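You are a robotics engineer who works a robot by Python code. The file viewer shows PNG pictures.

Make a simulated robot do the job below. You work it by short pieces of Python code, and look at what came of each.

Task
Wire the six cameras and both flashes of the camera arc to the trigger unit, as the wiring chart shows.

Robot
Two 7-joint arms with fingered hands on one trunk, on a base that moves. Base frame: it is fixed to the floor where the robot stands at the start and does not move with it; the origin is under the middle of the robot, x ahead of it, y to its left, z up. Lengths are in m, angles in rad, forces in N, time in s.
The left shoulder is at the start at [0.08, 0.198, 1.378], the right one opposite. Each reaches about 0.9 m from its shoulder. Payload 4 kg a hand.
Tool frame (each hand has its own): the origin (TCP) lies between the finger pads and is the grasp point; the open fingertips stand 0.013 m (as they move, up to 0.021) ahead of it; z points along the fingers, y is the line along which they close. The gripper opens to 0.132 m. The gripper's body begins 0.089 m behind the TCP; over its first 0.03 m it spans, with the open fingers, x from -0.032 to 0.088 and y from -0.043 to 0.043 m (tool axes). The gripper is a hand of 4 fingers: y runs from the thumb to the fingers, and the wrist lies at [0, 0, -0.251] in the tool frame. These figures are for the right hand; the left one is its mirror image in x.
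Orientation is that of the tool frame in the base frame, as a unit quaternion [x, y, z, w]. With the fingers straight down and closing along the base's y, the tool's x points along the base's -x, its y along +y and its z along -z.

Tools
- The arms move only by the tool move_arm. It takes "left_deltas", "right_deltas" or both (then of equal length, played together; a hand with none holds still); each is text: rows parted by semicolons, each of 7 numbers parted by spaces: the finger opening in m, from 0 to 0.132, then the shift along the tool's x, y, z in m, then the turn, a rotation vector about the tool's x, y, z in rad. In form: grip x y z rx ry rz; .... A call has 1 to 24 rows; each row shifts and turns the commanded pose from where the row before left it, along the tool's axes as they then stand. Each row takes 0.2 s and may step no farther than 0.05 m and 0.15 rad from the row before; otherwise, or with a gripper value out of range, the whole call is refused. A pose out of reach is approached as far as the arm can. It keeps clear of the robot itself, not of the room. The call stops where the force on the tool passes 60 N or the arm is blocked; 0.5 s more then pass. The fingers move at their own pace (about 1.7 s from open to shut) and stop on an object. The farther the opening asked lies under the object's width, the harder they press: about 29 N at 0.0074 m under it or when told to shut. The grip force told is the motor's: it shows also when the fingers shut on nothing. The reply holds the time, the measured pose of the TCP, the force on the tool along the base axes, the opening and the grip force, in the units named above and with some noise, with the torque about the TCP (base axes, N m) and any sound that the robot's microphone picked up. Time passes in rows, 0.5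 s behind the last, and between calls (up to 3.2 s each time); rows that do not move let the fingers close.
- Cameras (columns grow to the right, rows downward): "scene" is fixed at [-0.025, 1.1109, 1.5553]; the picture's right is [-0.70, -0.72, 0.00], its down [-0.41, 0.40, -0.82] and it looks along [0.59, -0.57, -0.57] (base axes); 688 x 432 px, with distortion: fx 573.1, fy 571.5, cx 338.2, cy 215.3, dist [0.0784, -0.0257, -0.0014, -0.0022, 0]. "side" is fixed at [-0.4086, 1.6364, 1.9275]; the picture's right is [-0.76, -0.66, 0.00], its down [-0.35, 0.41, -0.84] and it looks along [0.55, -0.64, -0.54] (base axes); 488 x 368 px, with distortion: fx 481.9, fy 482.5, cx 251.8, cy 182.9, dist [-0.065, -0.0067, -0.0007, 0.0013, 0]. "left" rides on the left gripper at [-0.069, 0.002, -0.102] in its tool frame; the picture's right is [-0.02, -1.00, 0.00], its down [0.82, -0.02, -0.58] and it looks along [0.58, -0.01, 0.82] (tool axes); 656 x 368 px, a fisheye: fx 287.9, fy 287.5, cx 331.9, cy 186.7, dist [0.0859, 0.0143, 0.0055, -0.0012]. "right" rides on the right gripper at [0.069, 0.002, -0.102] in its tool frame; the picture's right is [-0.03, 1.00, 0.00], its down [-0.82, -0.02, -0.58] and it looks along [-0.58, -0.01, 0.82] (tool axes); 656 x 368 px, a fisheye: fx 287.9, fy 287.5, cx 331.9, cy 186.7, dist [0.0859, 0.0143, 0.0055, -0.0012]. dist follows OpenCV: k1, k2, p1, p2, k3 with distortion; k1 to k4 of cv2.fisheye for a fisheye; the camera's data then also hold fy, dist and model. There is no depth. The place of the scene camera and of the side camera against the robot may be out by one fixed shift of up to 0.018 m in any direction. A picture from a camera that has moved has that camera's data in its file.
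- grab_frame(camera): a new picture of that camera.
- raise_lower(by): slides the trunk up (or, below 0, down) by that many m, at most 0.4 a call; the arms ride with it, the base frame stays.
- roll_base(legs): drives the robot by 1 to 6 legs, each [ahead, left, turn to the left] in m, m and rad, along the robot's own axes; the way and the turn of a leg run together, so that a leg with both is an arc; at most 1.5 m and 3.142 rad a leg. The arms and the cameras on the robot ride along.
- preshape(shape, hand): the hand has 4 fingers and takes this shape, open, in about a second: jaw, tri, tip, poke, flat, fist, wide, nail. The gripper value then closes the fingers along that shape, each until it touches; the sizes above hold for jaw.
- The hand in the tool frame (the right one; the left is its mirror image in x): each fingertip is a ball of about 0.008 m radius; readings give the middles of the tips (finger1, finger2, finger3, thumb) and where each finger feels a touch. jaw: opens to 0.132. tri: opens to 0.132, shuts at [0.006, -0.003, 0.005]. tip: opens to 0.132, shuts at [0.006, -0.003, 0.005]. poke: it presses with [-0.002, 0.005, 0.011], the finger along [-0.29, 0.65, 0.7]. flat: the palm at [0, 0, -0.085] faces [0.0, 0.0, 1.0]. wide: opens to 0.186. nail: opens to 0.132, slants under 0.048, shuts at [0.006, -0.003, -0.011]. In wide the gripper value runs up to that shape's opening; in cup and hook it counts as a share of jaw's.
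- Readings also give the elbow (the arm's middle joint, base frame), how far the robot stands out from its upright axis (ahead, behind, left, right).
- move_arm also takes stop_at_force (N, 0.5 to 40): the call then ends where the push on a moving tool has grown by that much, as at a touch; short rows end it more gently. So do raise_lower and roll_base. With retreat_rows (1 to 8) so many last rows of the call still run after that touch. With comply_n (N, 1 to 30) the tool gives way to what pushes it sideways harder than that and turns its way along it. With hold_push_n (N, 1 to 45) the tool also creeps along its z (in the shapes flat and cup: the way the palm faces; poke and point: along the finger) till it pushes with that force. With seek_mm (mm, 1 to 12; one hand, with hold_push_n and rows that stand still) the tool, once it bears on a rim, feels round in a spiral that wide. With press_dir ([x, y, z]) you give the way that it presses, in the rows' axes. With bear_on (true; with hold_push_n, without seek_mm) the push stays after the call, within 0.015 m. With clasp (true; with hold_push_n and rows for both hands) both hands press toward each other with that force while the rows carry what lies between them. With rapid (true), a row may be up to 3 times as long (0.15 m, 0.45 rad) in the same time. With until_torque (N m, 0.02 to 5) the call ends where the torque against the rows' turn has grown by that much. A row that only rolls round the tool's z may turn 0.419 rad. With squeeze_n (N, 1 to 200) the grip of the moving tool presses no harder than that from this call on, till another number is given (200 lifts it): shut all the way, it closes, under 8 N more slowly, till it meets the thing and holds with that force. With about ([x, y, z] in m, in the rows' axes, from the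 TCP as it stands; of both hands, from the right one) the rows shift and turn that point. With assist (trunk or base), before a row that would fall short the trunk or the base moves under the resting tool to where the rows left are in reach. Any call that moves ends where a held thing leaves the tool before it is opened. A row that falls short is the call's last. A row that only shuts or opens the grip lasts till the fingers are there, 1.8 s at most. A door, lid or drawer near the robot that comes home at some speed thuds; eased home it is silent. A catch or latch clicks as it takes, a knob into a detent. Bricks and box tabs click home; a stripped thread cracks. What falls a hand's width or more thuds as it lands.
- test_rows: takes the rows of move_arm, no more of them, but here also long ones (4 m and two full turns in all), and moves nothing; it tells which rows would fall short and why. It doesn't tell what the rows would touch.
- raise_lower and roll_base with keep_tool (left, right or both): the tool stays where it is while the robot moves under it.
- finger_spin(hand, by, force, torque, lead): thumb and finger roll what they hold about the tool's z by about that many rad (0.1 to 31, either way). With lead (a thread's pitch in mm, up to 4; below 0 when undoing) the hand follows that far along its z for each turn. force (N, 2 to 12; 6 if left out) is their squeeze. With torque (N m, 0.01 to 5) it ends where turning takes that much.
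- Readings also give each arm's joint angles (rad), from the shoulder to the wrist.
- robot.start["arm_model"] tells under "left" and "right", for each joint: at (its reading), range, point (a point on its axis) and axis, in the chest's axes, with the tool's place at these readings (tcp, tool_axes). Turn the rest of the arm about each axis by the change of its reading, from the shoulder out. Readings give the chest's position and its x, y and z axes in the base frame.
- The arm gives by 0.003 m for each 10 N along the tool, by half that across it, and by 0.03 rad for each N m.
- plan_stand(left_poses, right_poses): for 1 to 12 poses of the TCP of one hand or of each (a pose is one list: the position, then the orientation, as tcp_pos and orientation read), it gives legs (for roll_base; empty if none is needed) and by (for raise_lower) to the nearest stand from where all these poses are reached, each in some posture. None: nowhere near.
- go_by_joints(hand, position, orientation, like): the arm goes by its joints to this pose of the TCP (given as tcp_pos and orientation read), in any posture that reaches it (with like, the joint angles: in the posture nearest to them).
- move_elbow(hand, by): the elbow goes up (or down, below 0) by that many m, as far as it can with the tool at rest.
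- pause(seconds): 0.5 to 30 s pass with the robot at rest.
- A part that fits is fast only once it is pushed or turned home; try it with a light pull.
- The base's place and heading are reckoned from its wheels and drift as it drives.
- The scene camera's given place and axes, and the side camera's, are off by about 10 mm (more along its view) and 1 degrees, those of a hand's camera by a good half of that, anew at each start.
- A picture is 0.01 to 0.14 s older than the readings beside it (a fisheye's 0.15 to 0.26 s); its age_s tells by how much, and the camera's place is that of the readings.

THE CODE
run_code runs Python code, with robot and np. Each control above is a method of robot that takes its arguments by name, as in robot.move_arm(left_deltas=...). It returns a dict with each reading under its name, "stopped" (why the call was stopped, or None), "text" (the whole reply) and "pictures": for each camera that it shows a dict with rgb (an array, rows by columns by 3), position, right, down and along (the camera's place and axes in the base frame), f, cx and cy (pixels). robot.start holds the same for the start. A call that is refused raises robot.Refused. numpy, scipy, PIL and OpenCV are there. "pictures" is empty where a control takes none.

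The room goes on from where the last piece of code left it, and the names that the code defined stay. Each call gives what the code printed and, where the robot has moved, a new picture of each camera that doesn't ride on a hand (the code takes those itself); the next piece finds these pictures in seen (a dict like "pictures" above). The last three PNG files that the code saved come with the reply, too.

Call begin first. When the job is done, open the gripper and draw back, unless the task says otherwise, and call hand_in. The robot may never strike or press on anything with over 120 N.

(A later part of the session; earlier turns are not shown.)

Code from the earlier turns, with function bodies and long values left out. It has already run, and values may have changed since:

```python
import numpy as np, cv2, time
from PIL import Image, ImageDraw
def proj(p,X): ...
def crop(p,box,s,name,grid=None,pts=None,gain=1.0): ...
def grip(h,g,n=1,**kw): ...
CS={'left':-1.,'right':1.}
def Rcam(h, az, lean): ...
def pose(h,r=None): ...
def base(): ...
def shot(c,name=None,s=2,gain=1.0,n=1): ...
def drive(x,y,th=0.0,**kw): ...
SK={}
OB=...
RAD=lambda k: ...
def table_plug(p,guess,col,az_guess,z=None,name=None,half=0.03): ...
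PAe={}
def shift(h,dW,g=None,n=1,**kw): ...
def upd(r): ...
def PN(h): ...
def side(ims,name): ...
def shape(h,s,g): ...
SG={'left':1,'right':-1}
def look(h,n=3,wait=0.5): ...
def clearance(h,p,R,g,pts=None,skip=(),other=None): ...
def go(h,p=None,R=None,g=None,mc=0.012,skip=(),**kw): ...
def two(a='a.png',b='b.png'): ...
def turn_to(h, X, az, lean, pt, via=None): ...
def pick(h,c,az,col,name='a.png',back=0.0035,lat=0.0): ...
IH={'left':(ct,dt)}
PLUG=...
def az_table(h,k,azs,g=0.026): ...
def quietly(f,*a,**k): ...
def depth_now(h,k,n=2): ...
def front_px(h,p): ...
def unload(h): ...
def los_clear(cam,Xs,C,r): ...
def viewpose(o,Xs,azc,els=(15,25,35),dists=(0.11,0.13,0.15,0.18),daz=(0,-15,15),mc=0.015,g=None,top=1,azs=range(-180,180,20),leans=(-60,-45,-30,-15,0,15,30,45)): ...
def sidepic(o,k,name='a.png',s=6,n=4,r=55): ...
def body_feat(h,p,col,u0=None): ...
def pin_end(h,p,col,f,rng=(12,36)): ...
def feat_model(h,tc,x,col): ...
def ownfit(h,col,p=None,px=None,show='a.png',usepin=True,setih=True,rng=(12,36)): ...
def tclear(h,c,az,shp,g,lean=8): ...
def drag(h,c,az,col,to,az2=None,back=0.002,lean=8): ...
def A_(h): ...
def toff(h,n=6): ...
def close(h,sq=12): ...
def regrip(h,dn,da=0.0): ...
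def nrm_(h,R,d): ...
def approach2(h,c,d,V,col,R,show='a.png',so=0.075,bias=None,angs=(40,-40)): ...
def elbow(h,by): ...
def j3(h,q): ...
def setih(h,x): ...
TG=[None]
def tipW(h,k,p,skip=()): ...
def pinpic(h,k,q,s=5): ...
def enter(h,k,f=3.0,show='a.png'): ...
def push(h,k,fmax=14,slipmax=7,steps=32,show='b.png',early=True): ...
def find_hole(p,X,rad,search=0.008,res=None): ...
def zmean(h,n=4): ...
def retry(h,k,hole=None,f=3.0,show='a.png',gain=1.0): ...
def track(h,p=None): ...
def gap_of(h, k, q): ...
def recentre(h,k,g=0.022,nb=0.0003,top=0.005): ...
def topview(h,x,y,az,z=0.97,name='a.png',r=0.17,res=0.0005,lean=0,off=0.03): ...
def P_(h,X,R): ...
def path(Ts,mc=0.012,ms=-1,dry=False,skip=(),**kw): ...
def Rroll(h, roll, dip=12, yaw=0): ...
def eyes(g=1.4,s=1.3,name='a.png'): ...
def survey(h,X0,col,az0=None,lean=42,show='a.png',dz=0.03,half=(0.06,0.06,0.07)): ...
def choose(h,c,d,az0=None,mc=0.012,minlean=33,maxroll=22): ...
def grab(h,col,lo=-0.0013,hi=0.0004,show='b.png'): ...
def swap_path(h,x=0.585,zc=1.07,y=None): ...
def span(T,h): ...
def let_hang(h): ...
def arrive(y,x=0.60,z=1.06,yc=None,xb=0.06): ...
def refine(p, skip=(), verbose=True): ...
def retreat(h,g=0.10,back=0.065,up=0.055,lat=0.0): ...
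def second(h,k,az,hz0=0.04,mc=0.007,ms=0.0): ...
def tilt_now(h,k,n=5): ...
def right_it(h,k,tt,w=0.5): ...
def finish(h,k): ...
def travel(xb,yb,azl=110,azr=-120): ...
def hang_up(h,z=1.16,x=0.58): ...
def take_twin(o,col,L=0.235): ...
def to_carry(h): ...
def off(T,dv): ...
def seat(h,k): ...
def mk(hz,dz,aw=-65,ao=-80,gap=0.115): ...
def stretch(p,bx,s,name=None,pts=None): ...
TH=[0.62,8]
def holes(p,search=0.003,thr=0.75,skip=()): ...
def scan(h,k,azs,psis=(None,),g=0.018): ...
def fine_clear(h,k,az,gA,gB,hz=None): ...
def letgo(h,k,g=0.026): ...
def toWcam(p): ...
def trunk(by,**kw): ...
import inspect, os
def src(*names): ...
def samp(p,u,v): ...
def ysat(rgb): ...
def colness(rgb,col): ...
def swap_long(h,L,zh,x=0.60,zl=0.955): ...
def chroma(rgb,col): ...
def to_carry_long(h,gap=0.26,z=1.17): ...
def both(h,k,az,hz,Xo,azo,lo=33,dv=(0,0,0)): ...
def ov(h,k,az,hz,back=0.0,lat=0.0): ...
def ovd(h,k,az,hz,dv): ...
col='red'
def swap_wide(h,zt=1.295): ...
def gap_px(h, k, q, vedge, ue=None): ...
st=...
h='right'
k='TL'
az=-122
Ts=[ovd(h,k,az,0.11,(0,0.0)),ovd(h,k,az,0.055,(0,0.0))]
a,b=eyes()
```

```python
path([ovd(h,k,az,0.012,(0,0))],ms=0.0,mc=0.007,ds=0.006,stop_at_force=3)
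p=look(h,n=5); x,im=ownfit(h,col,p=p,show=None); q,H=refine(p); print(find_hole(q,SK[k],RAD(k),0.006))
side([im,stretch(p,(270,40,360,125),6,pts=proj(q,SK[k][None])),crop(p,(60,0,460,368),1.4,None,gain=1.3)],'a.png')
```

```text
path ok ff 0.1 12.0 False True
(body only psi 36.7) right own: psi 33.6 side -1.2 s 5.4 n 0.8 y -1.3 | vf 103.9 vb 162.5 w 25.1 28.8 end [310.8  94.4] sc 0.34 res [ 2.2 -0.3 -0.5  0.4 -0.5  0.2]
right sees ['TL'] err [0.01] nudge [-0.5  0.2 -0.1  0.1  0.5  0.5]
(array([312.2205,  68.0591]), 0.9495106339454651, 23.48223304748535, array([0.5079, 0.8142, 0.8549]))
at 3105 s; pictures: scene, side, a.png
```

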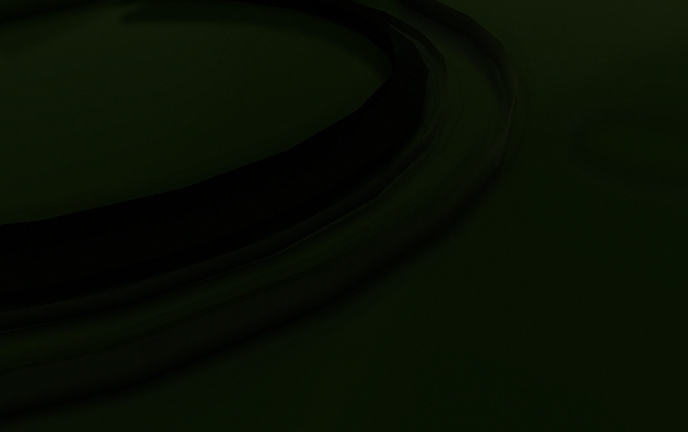

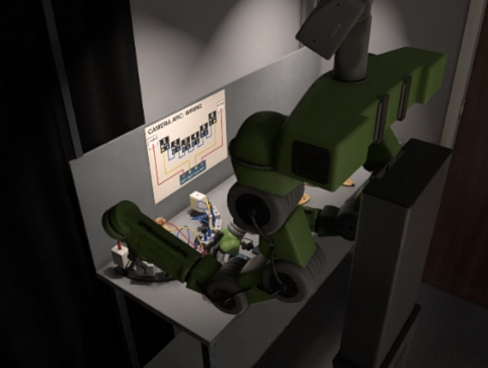

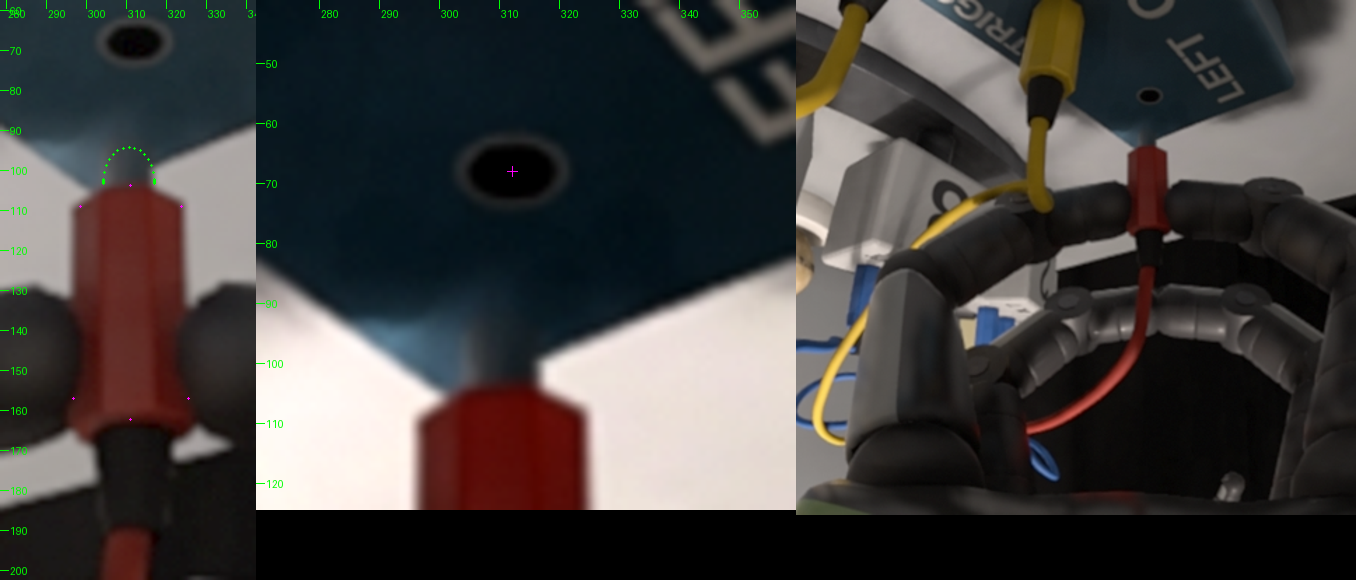

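```python
x,im=ownfit(h,col,p=p,px=(310.7,91.3),show=None); TH[:]=[0.55,6]; e=enter(h,k)
```

```text
(body only psi 36.7) right own: psi 37.0 side -1.0 s 5.8 n 0.6 y -1.3 | vf 103.9 vb 162.5 w 25.1 28.8 end [310.7  91.3] sc 0.34 res [-0.1  0.   0.1  0.4 -0.6  0.3]
tip [ 1.33  0.88 11.73] True 1
tip [-0.45 -0.42  4.48] True 1
tip [-0.39 -0.4   4.45] True 1
tip [-0.4  -0.39  4.43] True 1
tip [-0.07  0.63  3.83] True 1
tip [0.17 0.21 4.36] True 1
down: stopped in row 10 (r F [-0.5 -0.7 -0.3] ff 11.2 True
now tip [ 0.71  0.09 -1.56] pinch [-0.3  1.4 25.8]
at 3115 s; pictures: scene, side, a.png
```

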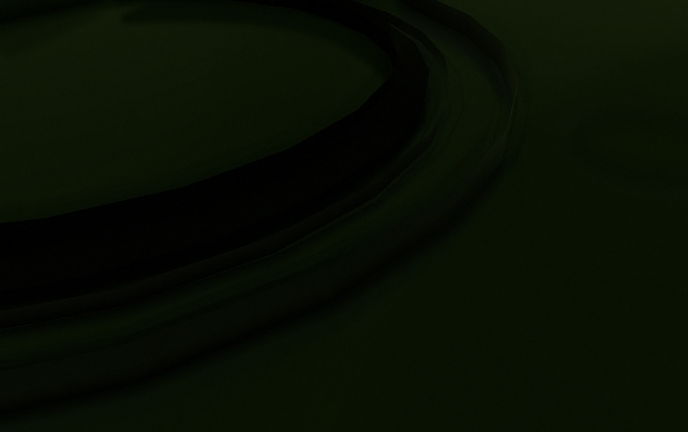

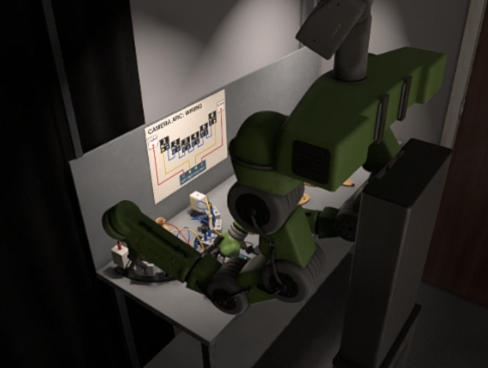

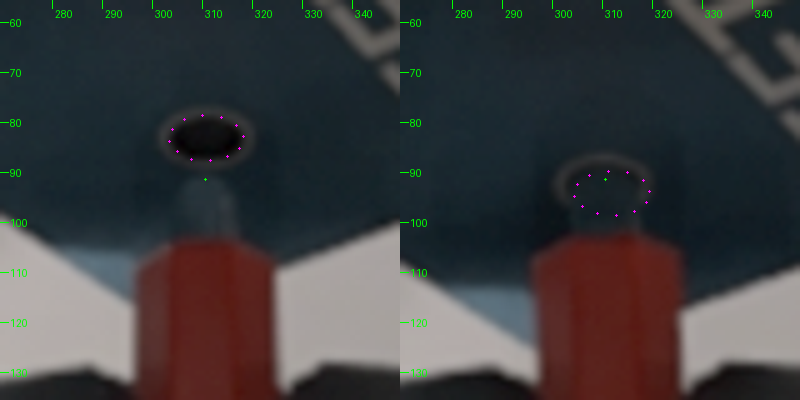

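```python
print(np.round(np.array(toff(h,2))*1000,1)); snap,why,F=push(h,k,fmax=6,slipmax=3,steps=12,early=False)
p=look(h,n=5); print(toff(h,2)); side([Image.open('b.png'),stretch(p,(280,75,340,120),10)],'b.png')
```

```text
[-0.3  1.5  2.5]
push 1.0/0.1/-1.5 3.0/0.3/-1.8 4.4/0.5/-3.8 5.0/0.5/-4.1 7.0/1.2/-2.8 | force snap False F [-1.   0.2  7. ] ff 12.6 [[0.0207, 0.0043, -0.0072], None, None, [0.0199, -0.0072, -0.0096]]
(np.float64(0.000423510755491494), np.float64(0.002149999999999999), np.float64(0.002150000000000001))
at 3122 s; pictures: scene, side, b.png
```

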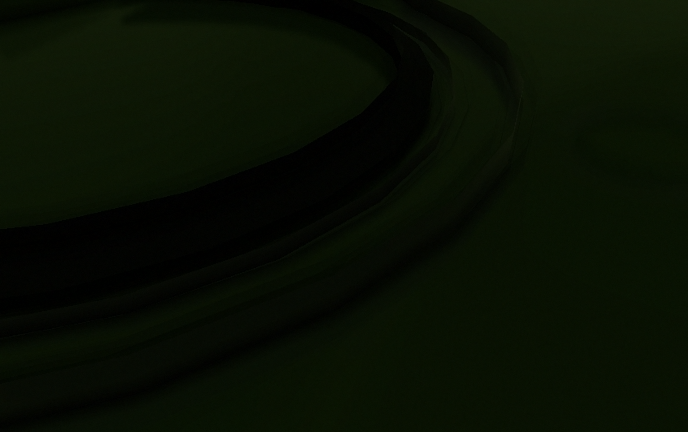

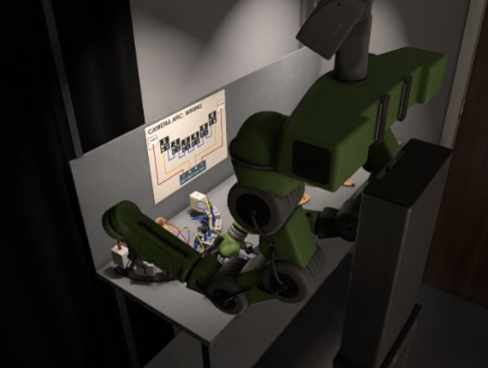

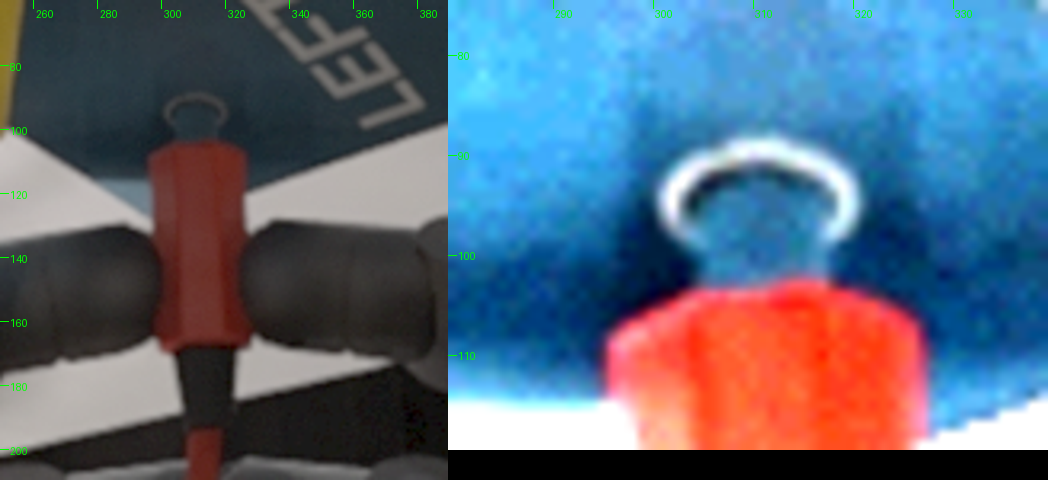

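```python
unload(h); x,im,tt=tilt_now(h,k); p=look(h,n=5); q,H=refine(p,skip=(k,)); t=np.linspace(0,2*np.pi,12,endpoint=False)
side([im,stretch(p,(280,75,340,120),10,pts=proj(q,SK[k]+RAD(k)*np.c_[np.cos(t),np.sin(t),0*t]))],'a.png'); print(tt[2],tt[3],A_(h)-SK[k])
```

```text
(body only psi 41.9) right own: psi 41.9 side -0.0 s 5.7 n 0.2 y -0.7 | vf 103.5 vb 164.4 w 30.0 30.3 end [310.5  87.3] sc 0.35 res [ 0.  -0.   0.   0.   0.2  0.1]
touch n 0.1 | pin toward camera / lateral, deg: by body 5.0 -0.5, by place 4.9 1.0 F [ 1.5 -1.1  2.7] []
[-0.0531 -0.0692 -0.9962] [-0.0306 -0.0819 -0.9962] [-0.0017  0.0026  0.025 ]
at 3127 s; pictures: scene, side, a.png
```

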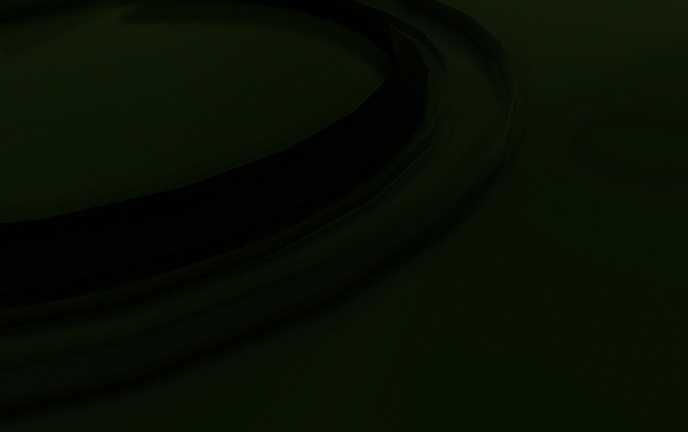

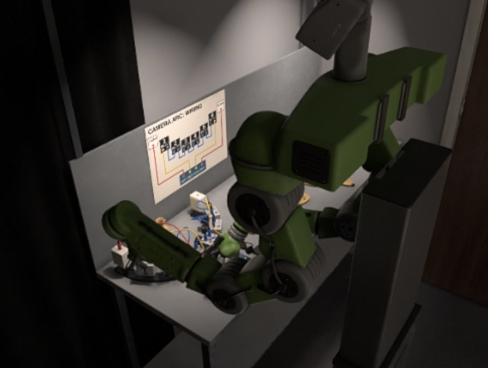

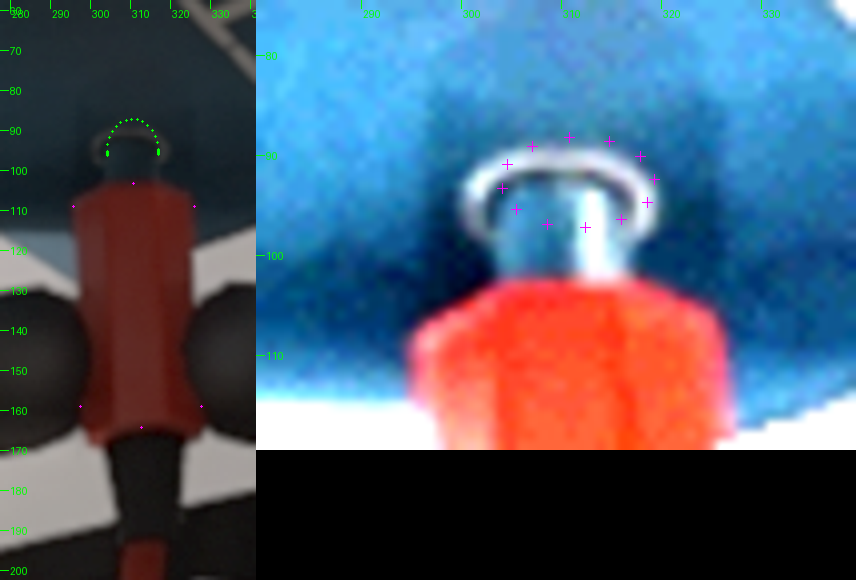

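```python
right_it(h,k,(tt[0],tt[1],tt[2],np.array([0,0,-1.])),w=0.5)
snap,why,F=push(h,k,fmax=10,slipmax=4,steps=16,early=False)
p=look(h,n=5); print(toff(h,2)); side([Image.open('b.png'),stretch(p,(280,75,340,120),10)],'b.png')
```

```text
swing 2.5 (np.float64(0.016391054239178776), 'trig', np.float64(2.47445290385183e-06))
push 3.6/0.1/-1.8 5.6/0.6/-2.1 6.5/0.7/-2.9 7.1/1.3/-3.4 8.8/1.4/-3.5 9.6/2.3/-2.9 10.8/2.4/-3.0 | force snap False F [ 0.2 -0.2 10.8] ff 12.1 [[0.0196, 0.005, -0.008], None, None, [0.02, -0.0073, -0.0082]]
(np.float64(-0.0001879668302347101), np.float64(0.0023250000000000007), np.float64(0.003125))
at 3136 s; pictures: scene, side, b.png
```

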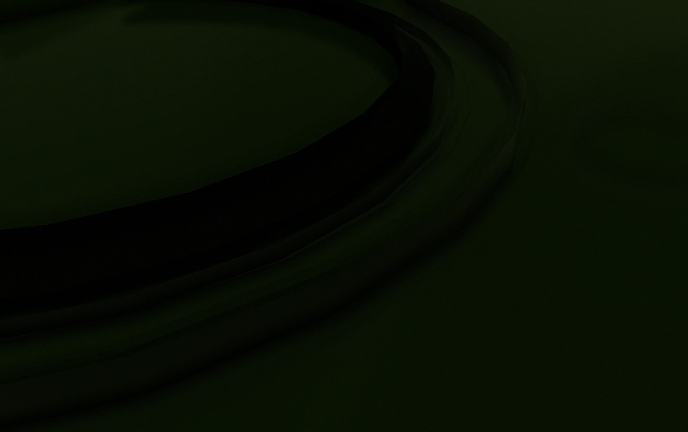

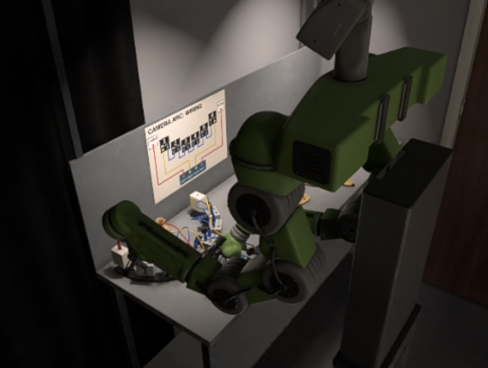

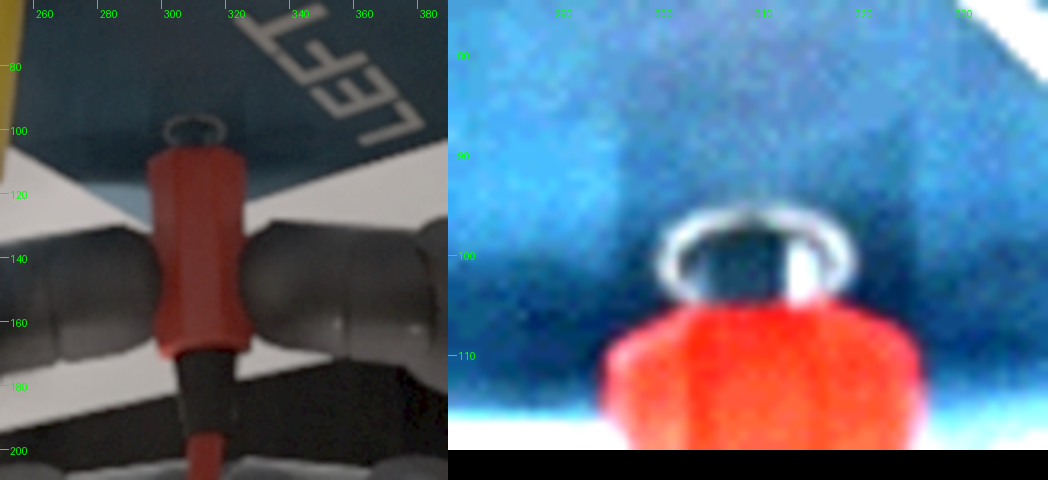

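```python
snap,why,F=push(h,k,fmax=15,slipmax=5,steps=16,early=False)
p=look(h,n=5); print(toff(h,2)); side([Image.open('b.png'),stretch(p,(280,75,340,120),10)],'b.png')
```

```text
push 12.0/0.4/-6.1 13.7/1.4/-6.1 14.0/1.5/-7.2 7.2/9.7/-7.8 | slip snap False F [-0.1  0.1  7.2] ff 12.2 [[0.0206, 0.0036, -0.0071], None, None, [0.0201, -0.0073, -0.0073]]
(np.float64(-0.00021705378027720443), np.float64(0.002575000000000001), np.float64(0.0034750000000000007))
at 3141 s; pictures: scene, side, b.png
```

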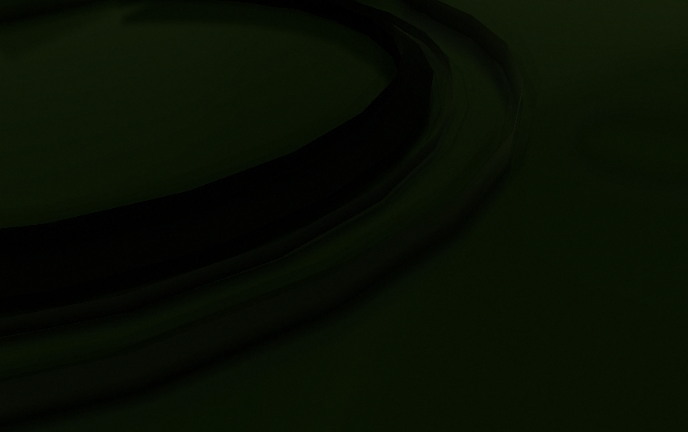

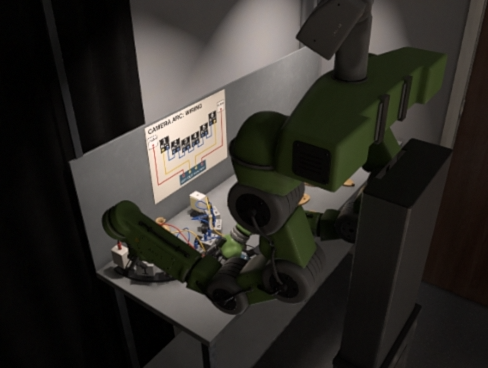

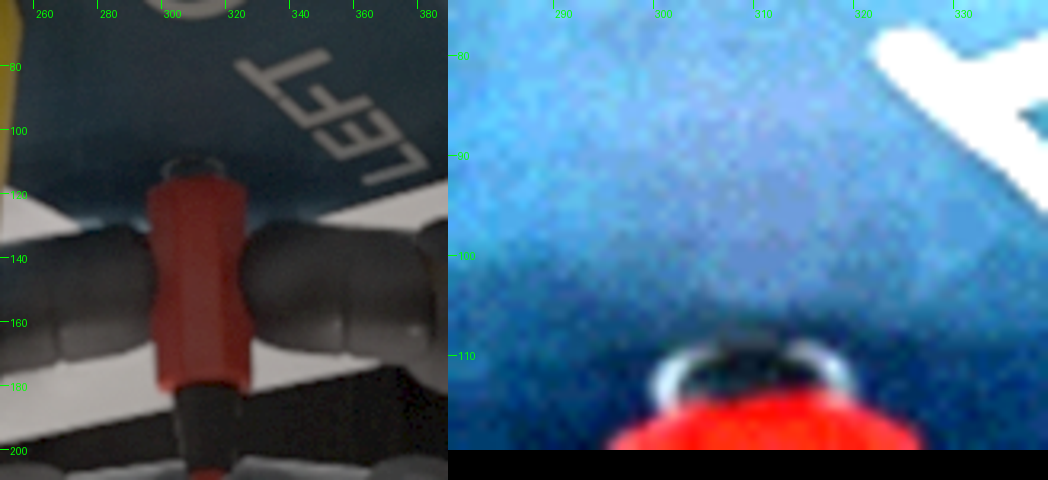

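```python
unload(h); grip(h,0.016); grip(h,0.022); shift(h,[0,0,0.0035],n=3); p=look(h,n=4); f=body_feat(h,p,col); print(f.round(1)); im1=crop(p,(250,60,390,220),3.2,None,grid=20,gain=1.8)
IH[h]=(IH[h][0],pose(h)[1].T@np.array([0,0,-1.]))
t=close(h,sq=17); p=shot(h,n=3); print(body_feat(h,p,col).round(1)); side([im1,crop(p,(250,60,390,220),3.2,None,grid=20,gain=1.8)],'a.png')
```

```text
[107.3 169.1 313.3  28.6 113.  313.8  29.  164. ]
held True ff 16.8 touch n,x,z mm [0.3 1.9 1.9]
[105.  166.9 312.4  30.6 111.  312.8  33.1 161. ]
at 3154 s; pictures: scene, side, a.png
```

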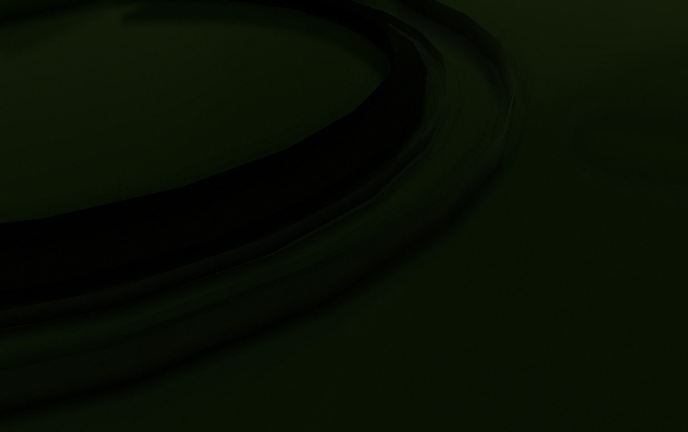

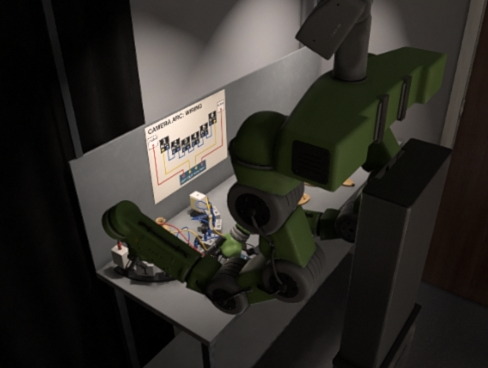

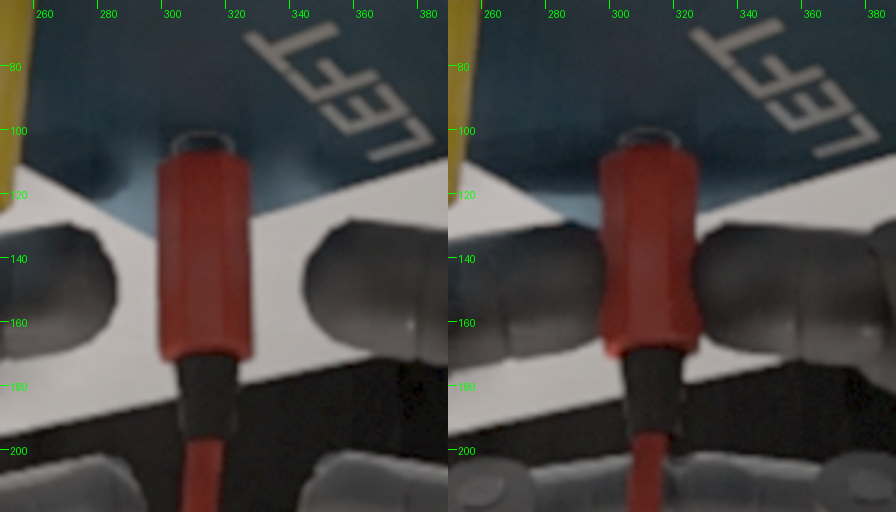

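```python
snap,why,F=push(h,k,fmax=19,slipmax=6,steps=24,early=False)
p=look(h,n=5); print(toff(h,2)); side([Image.open('b.png'),stretch(p,(280,85,340,130),10)],'b.png')
```

```text
['heard: snap']
push 2.8/0.6/-6.6 3.3/0.6/-6.6 4.5/0.8/-8.4 6.3/1.5/-8.4 6.7/2.0/-8.4 7.7/2.1/-8.6 9.7/2.8/-8.8 9.9/3.3/-9.8 11.5/3.6/-10.0 10.3/3.7/-9.8* 10.4/3.8/-9.9 12.5/3.9/-10.0 | force snap True F [-1.3  0.7 12.5] ff 17.2 [[0.019, 0.0054, -0.0106], None, None, [0.0188, -0.0052, -0.0124]]
(np.float64(0.0009479715320409186), np.float64(0.0007750000000000014), np.float64(-0.0005500000000000001))
at 3167 s; pictures: scene, side, b.png
```

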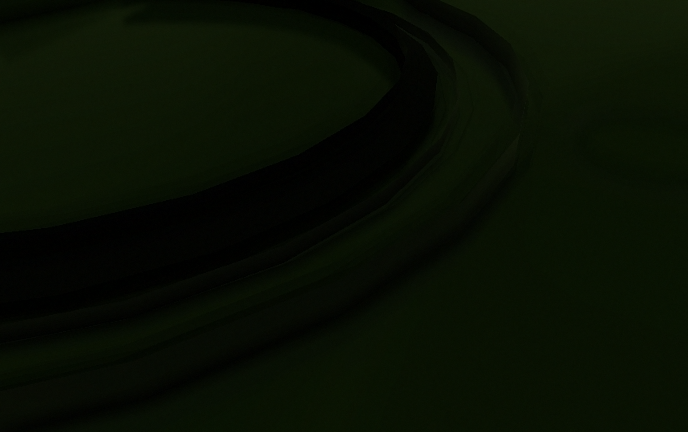

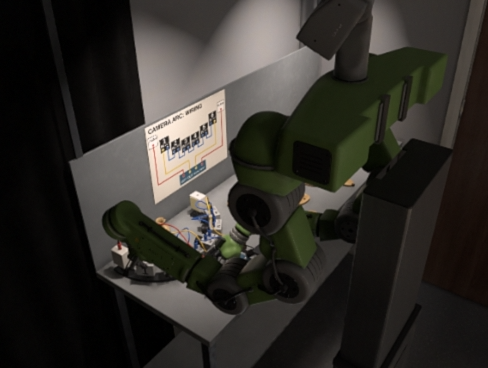

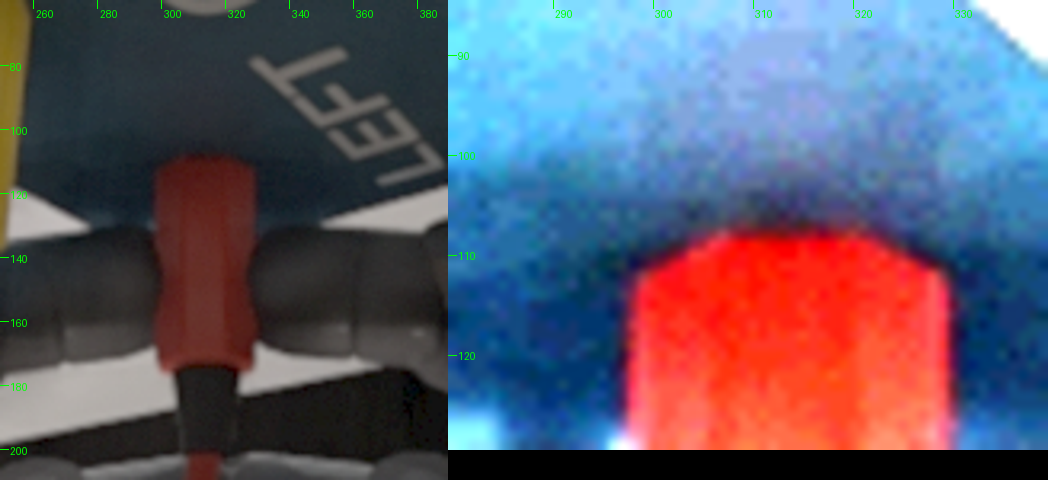

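```python
snap,why,F=push(h,k,fmax=15,slipmax=3,steps=4,early=False)
print(letgo(h,k,0.026)); grip(h,0.045); os.remove('b.png'); a,b=eyes()
```

```text
push 14.1/0.5/-12.5 16.1/0.8/-12.8 | force snap False F [-1.3  0.8 16.1] ff 17.2 [[0.019, 0.005, -0.0108], None, None, [0.0185, -0.006, -0.0119]]
None
at 3179 s; pictures: scene, side, a.png
```

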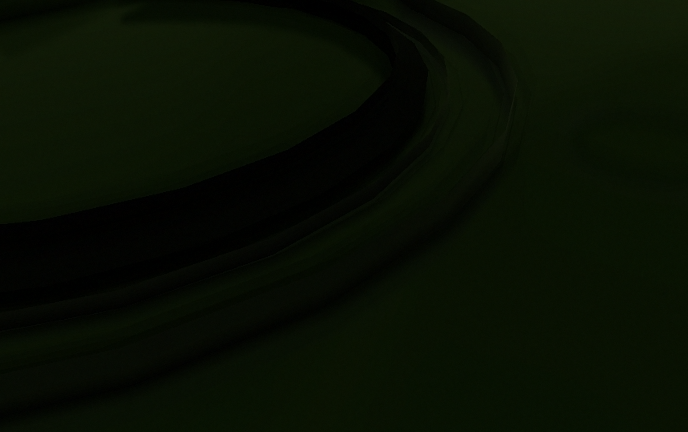

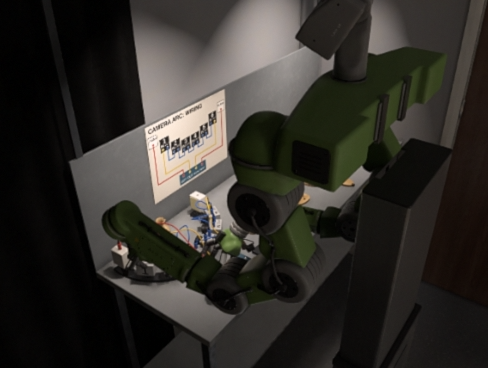

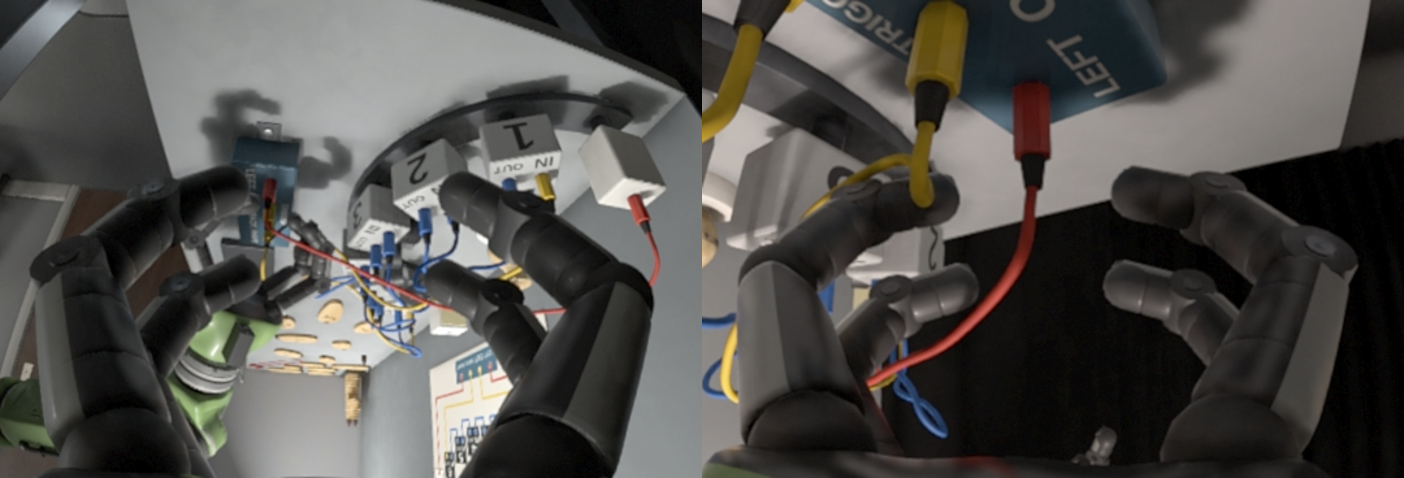

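```python
st=retreat(h,g=0.045,back=0.018,up=0.014)
p,R=pose(h); print(clearance(h,p,R,0.09,None,skip=[o_ for o_ in OB if o_[0]=='r' and o_[1:] in PLUG]))
st=st or retreat(h,g=0.09,back=0.012,up=0.02); a=look(h,n=2)
st=st or retreat(h,g=0.09,back=0.02,up=0.04); b=look(h,n=2); side([crop(q,(60,0,600,368),1.3,None,gain=1.5) for q in (a,b)],'a.png')
```

```text
retreat None [0.7 0.3 0.2] other ff 0.2
(np.float64(0.030013357904748413), 'cam3')
retreat None [0.6 0.  0.3] other ff 0.1
retreat None [ 0.5 -0.   0.4] other ff 0.0
at 3193 s; pictures: scene, side, a.png
```

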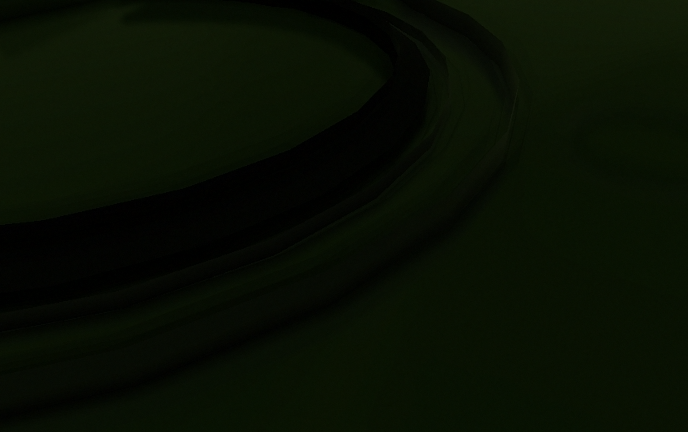

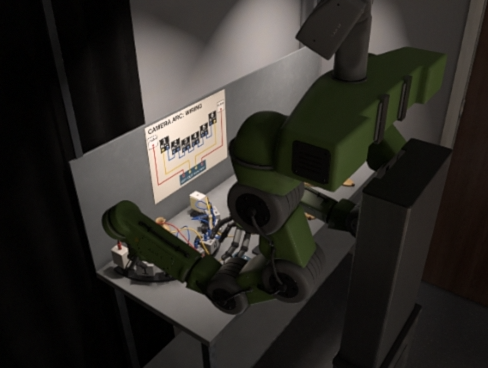

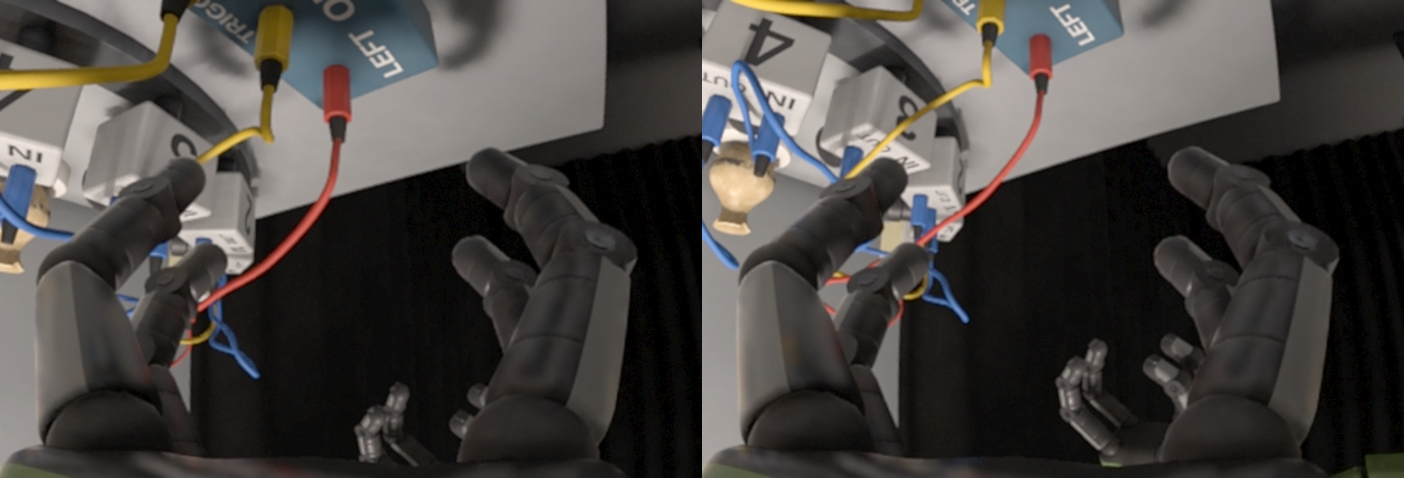

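```python
shift(h,[0,0,0.08],n=10,stop_at_force=2.5); grip('right',0.045); TH[:]=[0.62,8]
path([{'right':P_('right',[0.55,0.70,1.14],Rcam('right',-120,25)),'left':P_('left',[0.56,1.02,1.14],Rcam('left',105,22))}])
travel(0.0,-0.07); h='right'; o='left'; s=SG[h]
a=topview(h,0.47,-0.36,-135,z=0.97,r=0.16,res=0.0004,off=0.05)
```

```text
path ok ff 0.1 0.1 False False
path ok ff 0.1 0.0 False False
base [-0.0073 -0.0671 -0.0146] None
at 3213 s; pictures: scene, side, a.png
```

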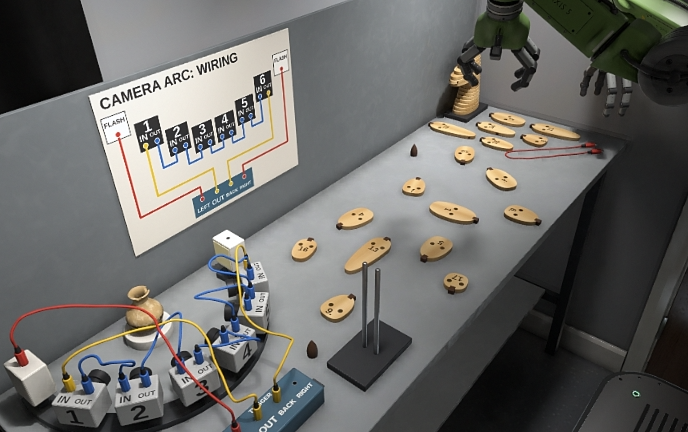

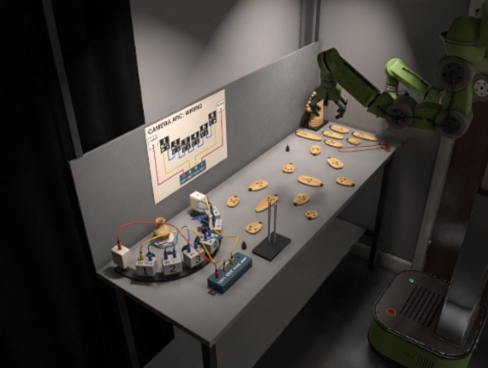

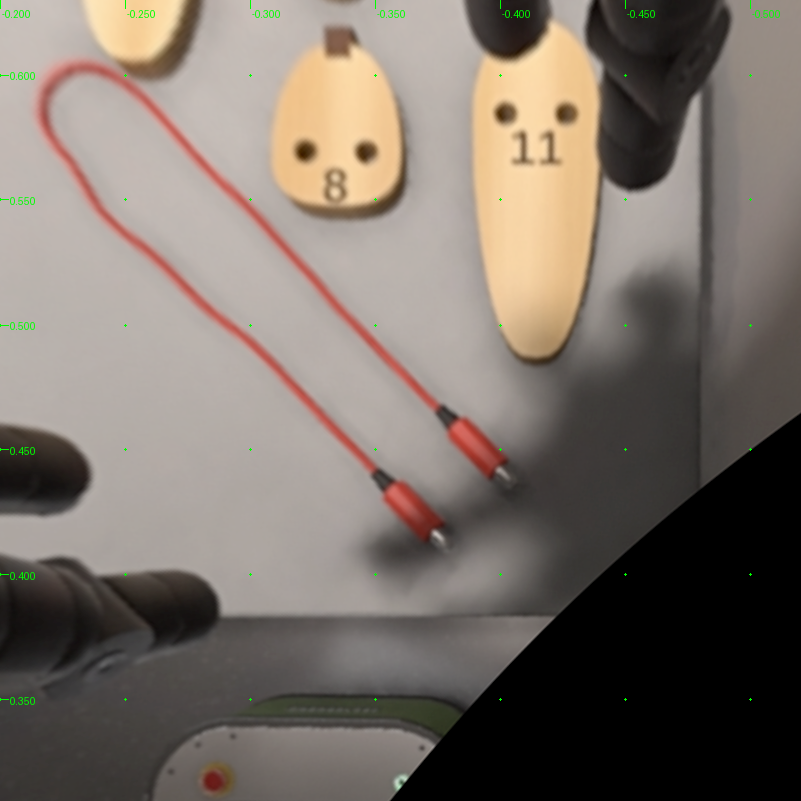

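```python
c1,az1=table_plug(a,(0.426,-0.3655),col,-135)
turn_to(h,[c1[0],c1[1],0.875],az1,8,PAe[h])
c1,az1=drag(h,c1,az1,col,(0.415,-0.337),az2=-142)
pick(h,c1,az1,col)
```

```text
plug [ 0.4272 -0.3638] az -134.2 L 0.0241 W 0.0118
plug [ 0.4255 -0.3632] az -135.1 L 0.0258 W 0.0120
touch at 0.8297 True
held True 3.1
held True
plug [ 0.4153 -0.3377] az -142.5 L 0.0258 W 0.0121
plug [ 0.4164 -0.3377] az -142.8 L 0.0261 W 0.0119
plug [ 0.4163 -0.337 ] az -142.3 L 0.0266 W 0.0120
nails down at 0.8292 None
held True 11.3 [[0.0183, 0.0049, -0.0115], None, None, [0.0173, -0.0067, -0.011]]
at 3244 s; pictures: scene, side, a.png
```

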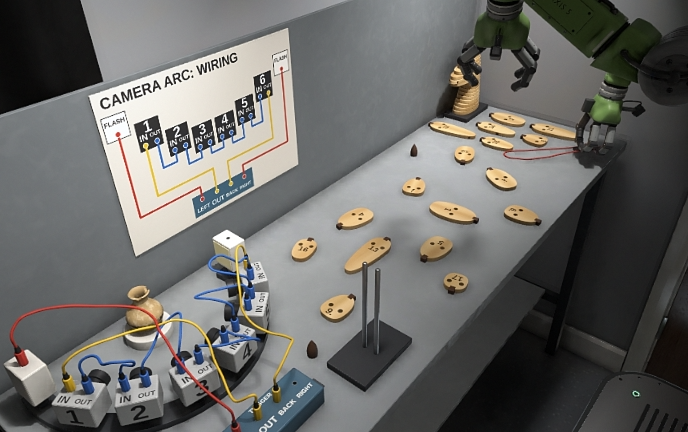

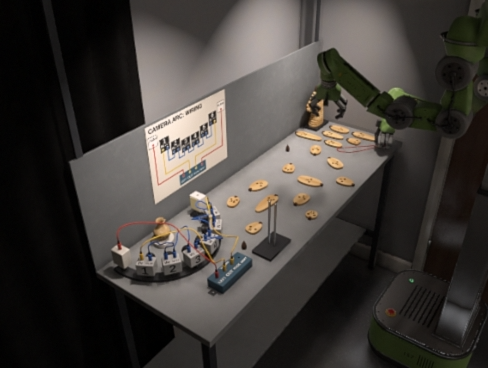

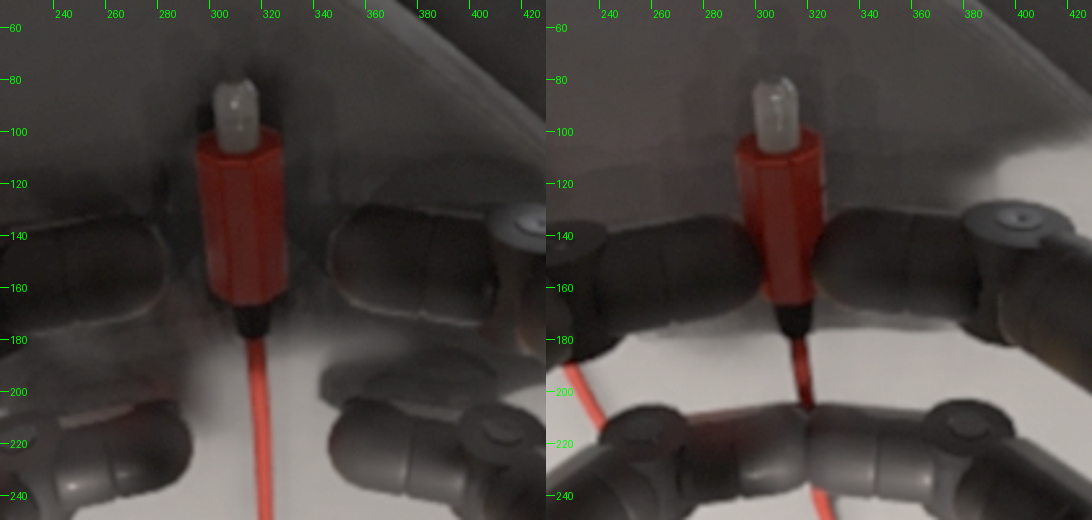

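```python
IH[h]=(PN(h)+np.array([CS[h]*0.0035,0,0]),np.array([CS[h]*np.sin(np.radians(98)),0,np.cos(np.radians(98))]))
Ts=[{h:P_(h,[0.425,-0.315,0.94],Rcam(h,215,4))},{h:P_(h,[0.45,-0.27,1.0],Rcam(h,170,-4))},{h:P_(h,[0.475,-0.235,1.04],Rcam(h,125,-16))},{h:P_(h,[0.49,-0.215,1.08],Rcam(h,88,-38))},{h:P_(h,[0.50,-0.21,1.14],Rroll(h,0,yaw=-12))}]
T2=[{h:P_(h,[0.495,-0.225,1.28],Rroll(h,0,yaw=-12))},{h:P_(h,[0.50,-0.215,1.40],Rroll(h,0,yaw=-12))},{h:P_(h,[0.55,-0.13,1.425],Rroll(h,0,yaw=-10))}]
path(Ts+T2,dry=True); path(Ts); a,b=eyes()
```

```text
0 [0.0395, 'table', 0.0, 9.0] {'right': array([ 0.12, -0.39,  0.96,  1.23,  0.8 , -2.16, -1.55])}
1 [0.1172, 'table', 0.0, 9.0] {'right': array([ 0.01, -0.29,  1.25,  0.85,  0.93, -2.41, -0.5 ])}
2 [0.1713, 'table', 0.0002, 9.0] {'right': array([ 0.07, -0.14,  1.47,  0.4 ,  1.16, -2.43,  0.3 ])}
3 [0.193, 'wall', 0.0, 9.0] {'right': array([ 0.25, -0.3 ,  1.66,  0.3 ,  1.45, -2.23,  0.67])}
4 [0.1268, 'wall', 0.0, 9.0] {'right': array([ 0.42, -0.29,  1.57,  0.14,  2.1 , -2.19,  0.57])}
5 [0.1118, 'wall', 0.0, 9.0] {'right': array([ 0.46, -0.32,  1.66,  0.51,  2.34, -2.39,  1.13])}
6 [0.113, 'wall', 0.0001, 9.0] {'right': array([ 0.43, -0.12,  1.66,  0.63,  2.44, -2.4 ,  1.48])}
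7 [0.1356, 'wall', 0.0, 9.0] {'right': array([ 0.21,  0.1 ,  1.53,  0.58,  2.17, -2.15,  1.36])}
path ok ff 0.0 11.8 False True
at 3256 s; pictures: scene, side, a.png
```

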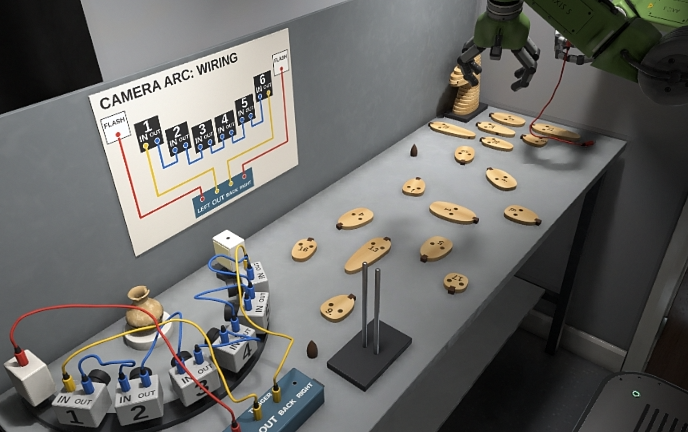

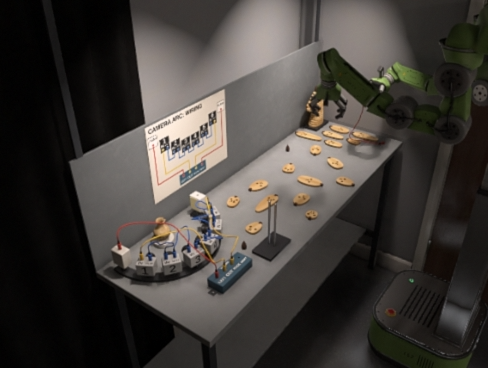

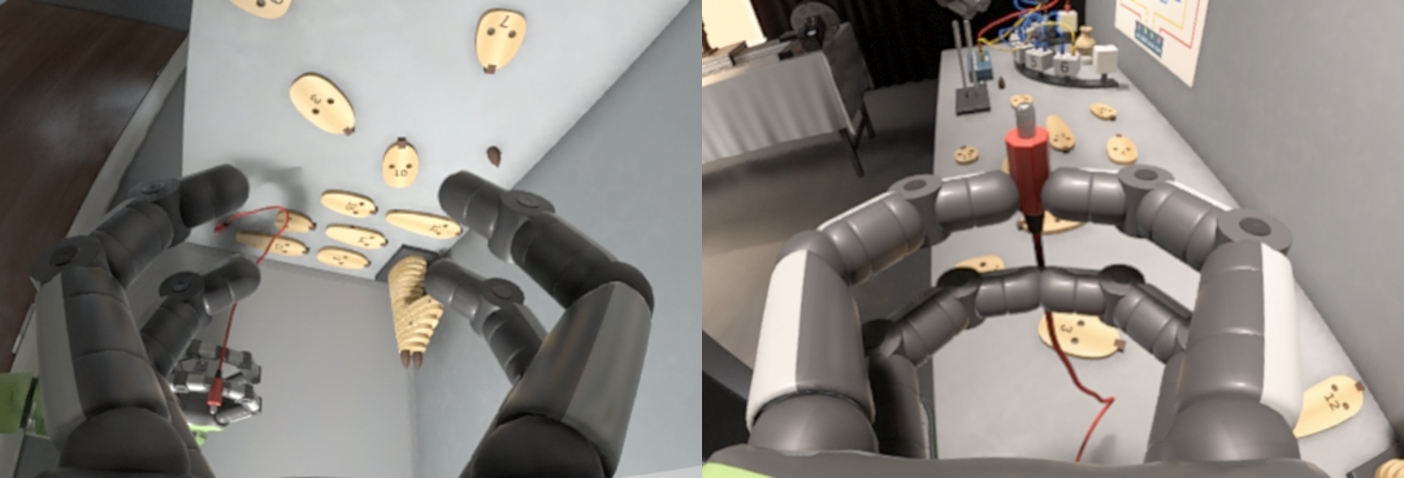

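```python
path(T2[:2],ds=0.007); path(T2[2:],ds=0.008)
drive(0.05,0.12); yb=base()[1]; path([{h:P_(h,[0.60,yb-0.06,1.425],Rroll(h,0,yaw=-10))}],ds=0.01)
upd(robot.pause(seconds=4)); shape(o,'nail',0.03); L=0.472
go(o,*P_(o,A_(h)+[0,-s*0.16,-L+0.075],Rcam(o,-s*95,40)),quiet=True)
c,d,V=survey(o,A_(h)+[0,0,-L],col); print(A_(h))
c,d,n_=approach2(o,c,d,V,col,choose(o,c,d),angs=())
x=grab(o,col); two()
```

```text
path ok ff 0.0 11.8 False True
path ok ff 0.2 5.1 False True
base [0.0475 0.1202 0.0014] None
path ok ff 0.1 5.3 False True
found [0.5979 0.0594 0.9532] thick 0.0048 22
[0.5979 0.0596 0.9528] [-0.0012  0.0107 -0.9999] tilt 1 az 96 [0.09, 0.15, 0.09] 3
[0.6012 0.0577 1.4256]
grasp da 0 psi 36 lean 35 roll 0 clear 0.130
[0.598  0.0594 0.953 ] [-0.0014  0.0103 -0.9999] [0.1, 0.15, 0.1, 0.14, 0.14] [[0.2, 0.1, -0.2], [-0.2, -0.3, 0.4], [0.1, -0.1, 0.3], [0.2, 0.0, -0.0], [0.0, 0.2, -0.5]]
to do: y 0.0000 axial 0.0005 n -0.0010 | psi 36 [0.18]
held True ff 11.9 touch n,x,z mm [0.1 0.7 0.7]
(body only psi 31.2) left own: psi 31.1 side 2.1 s 4.6 n 0.2 y -1.1 | vf 113.2 vb 170.0 w 26.2 28.9 end [325.1 102.4] sc 0.49 res [ 0.1 -0.  -0.   0.1 -0.1 -0.1]
at 3304 s; pictures: scene, side, a.png
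```

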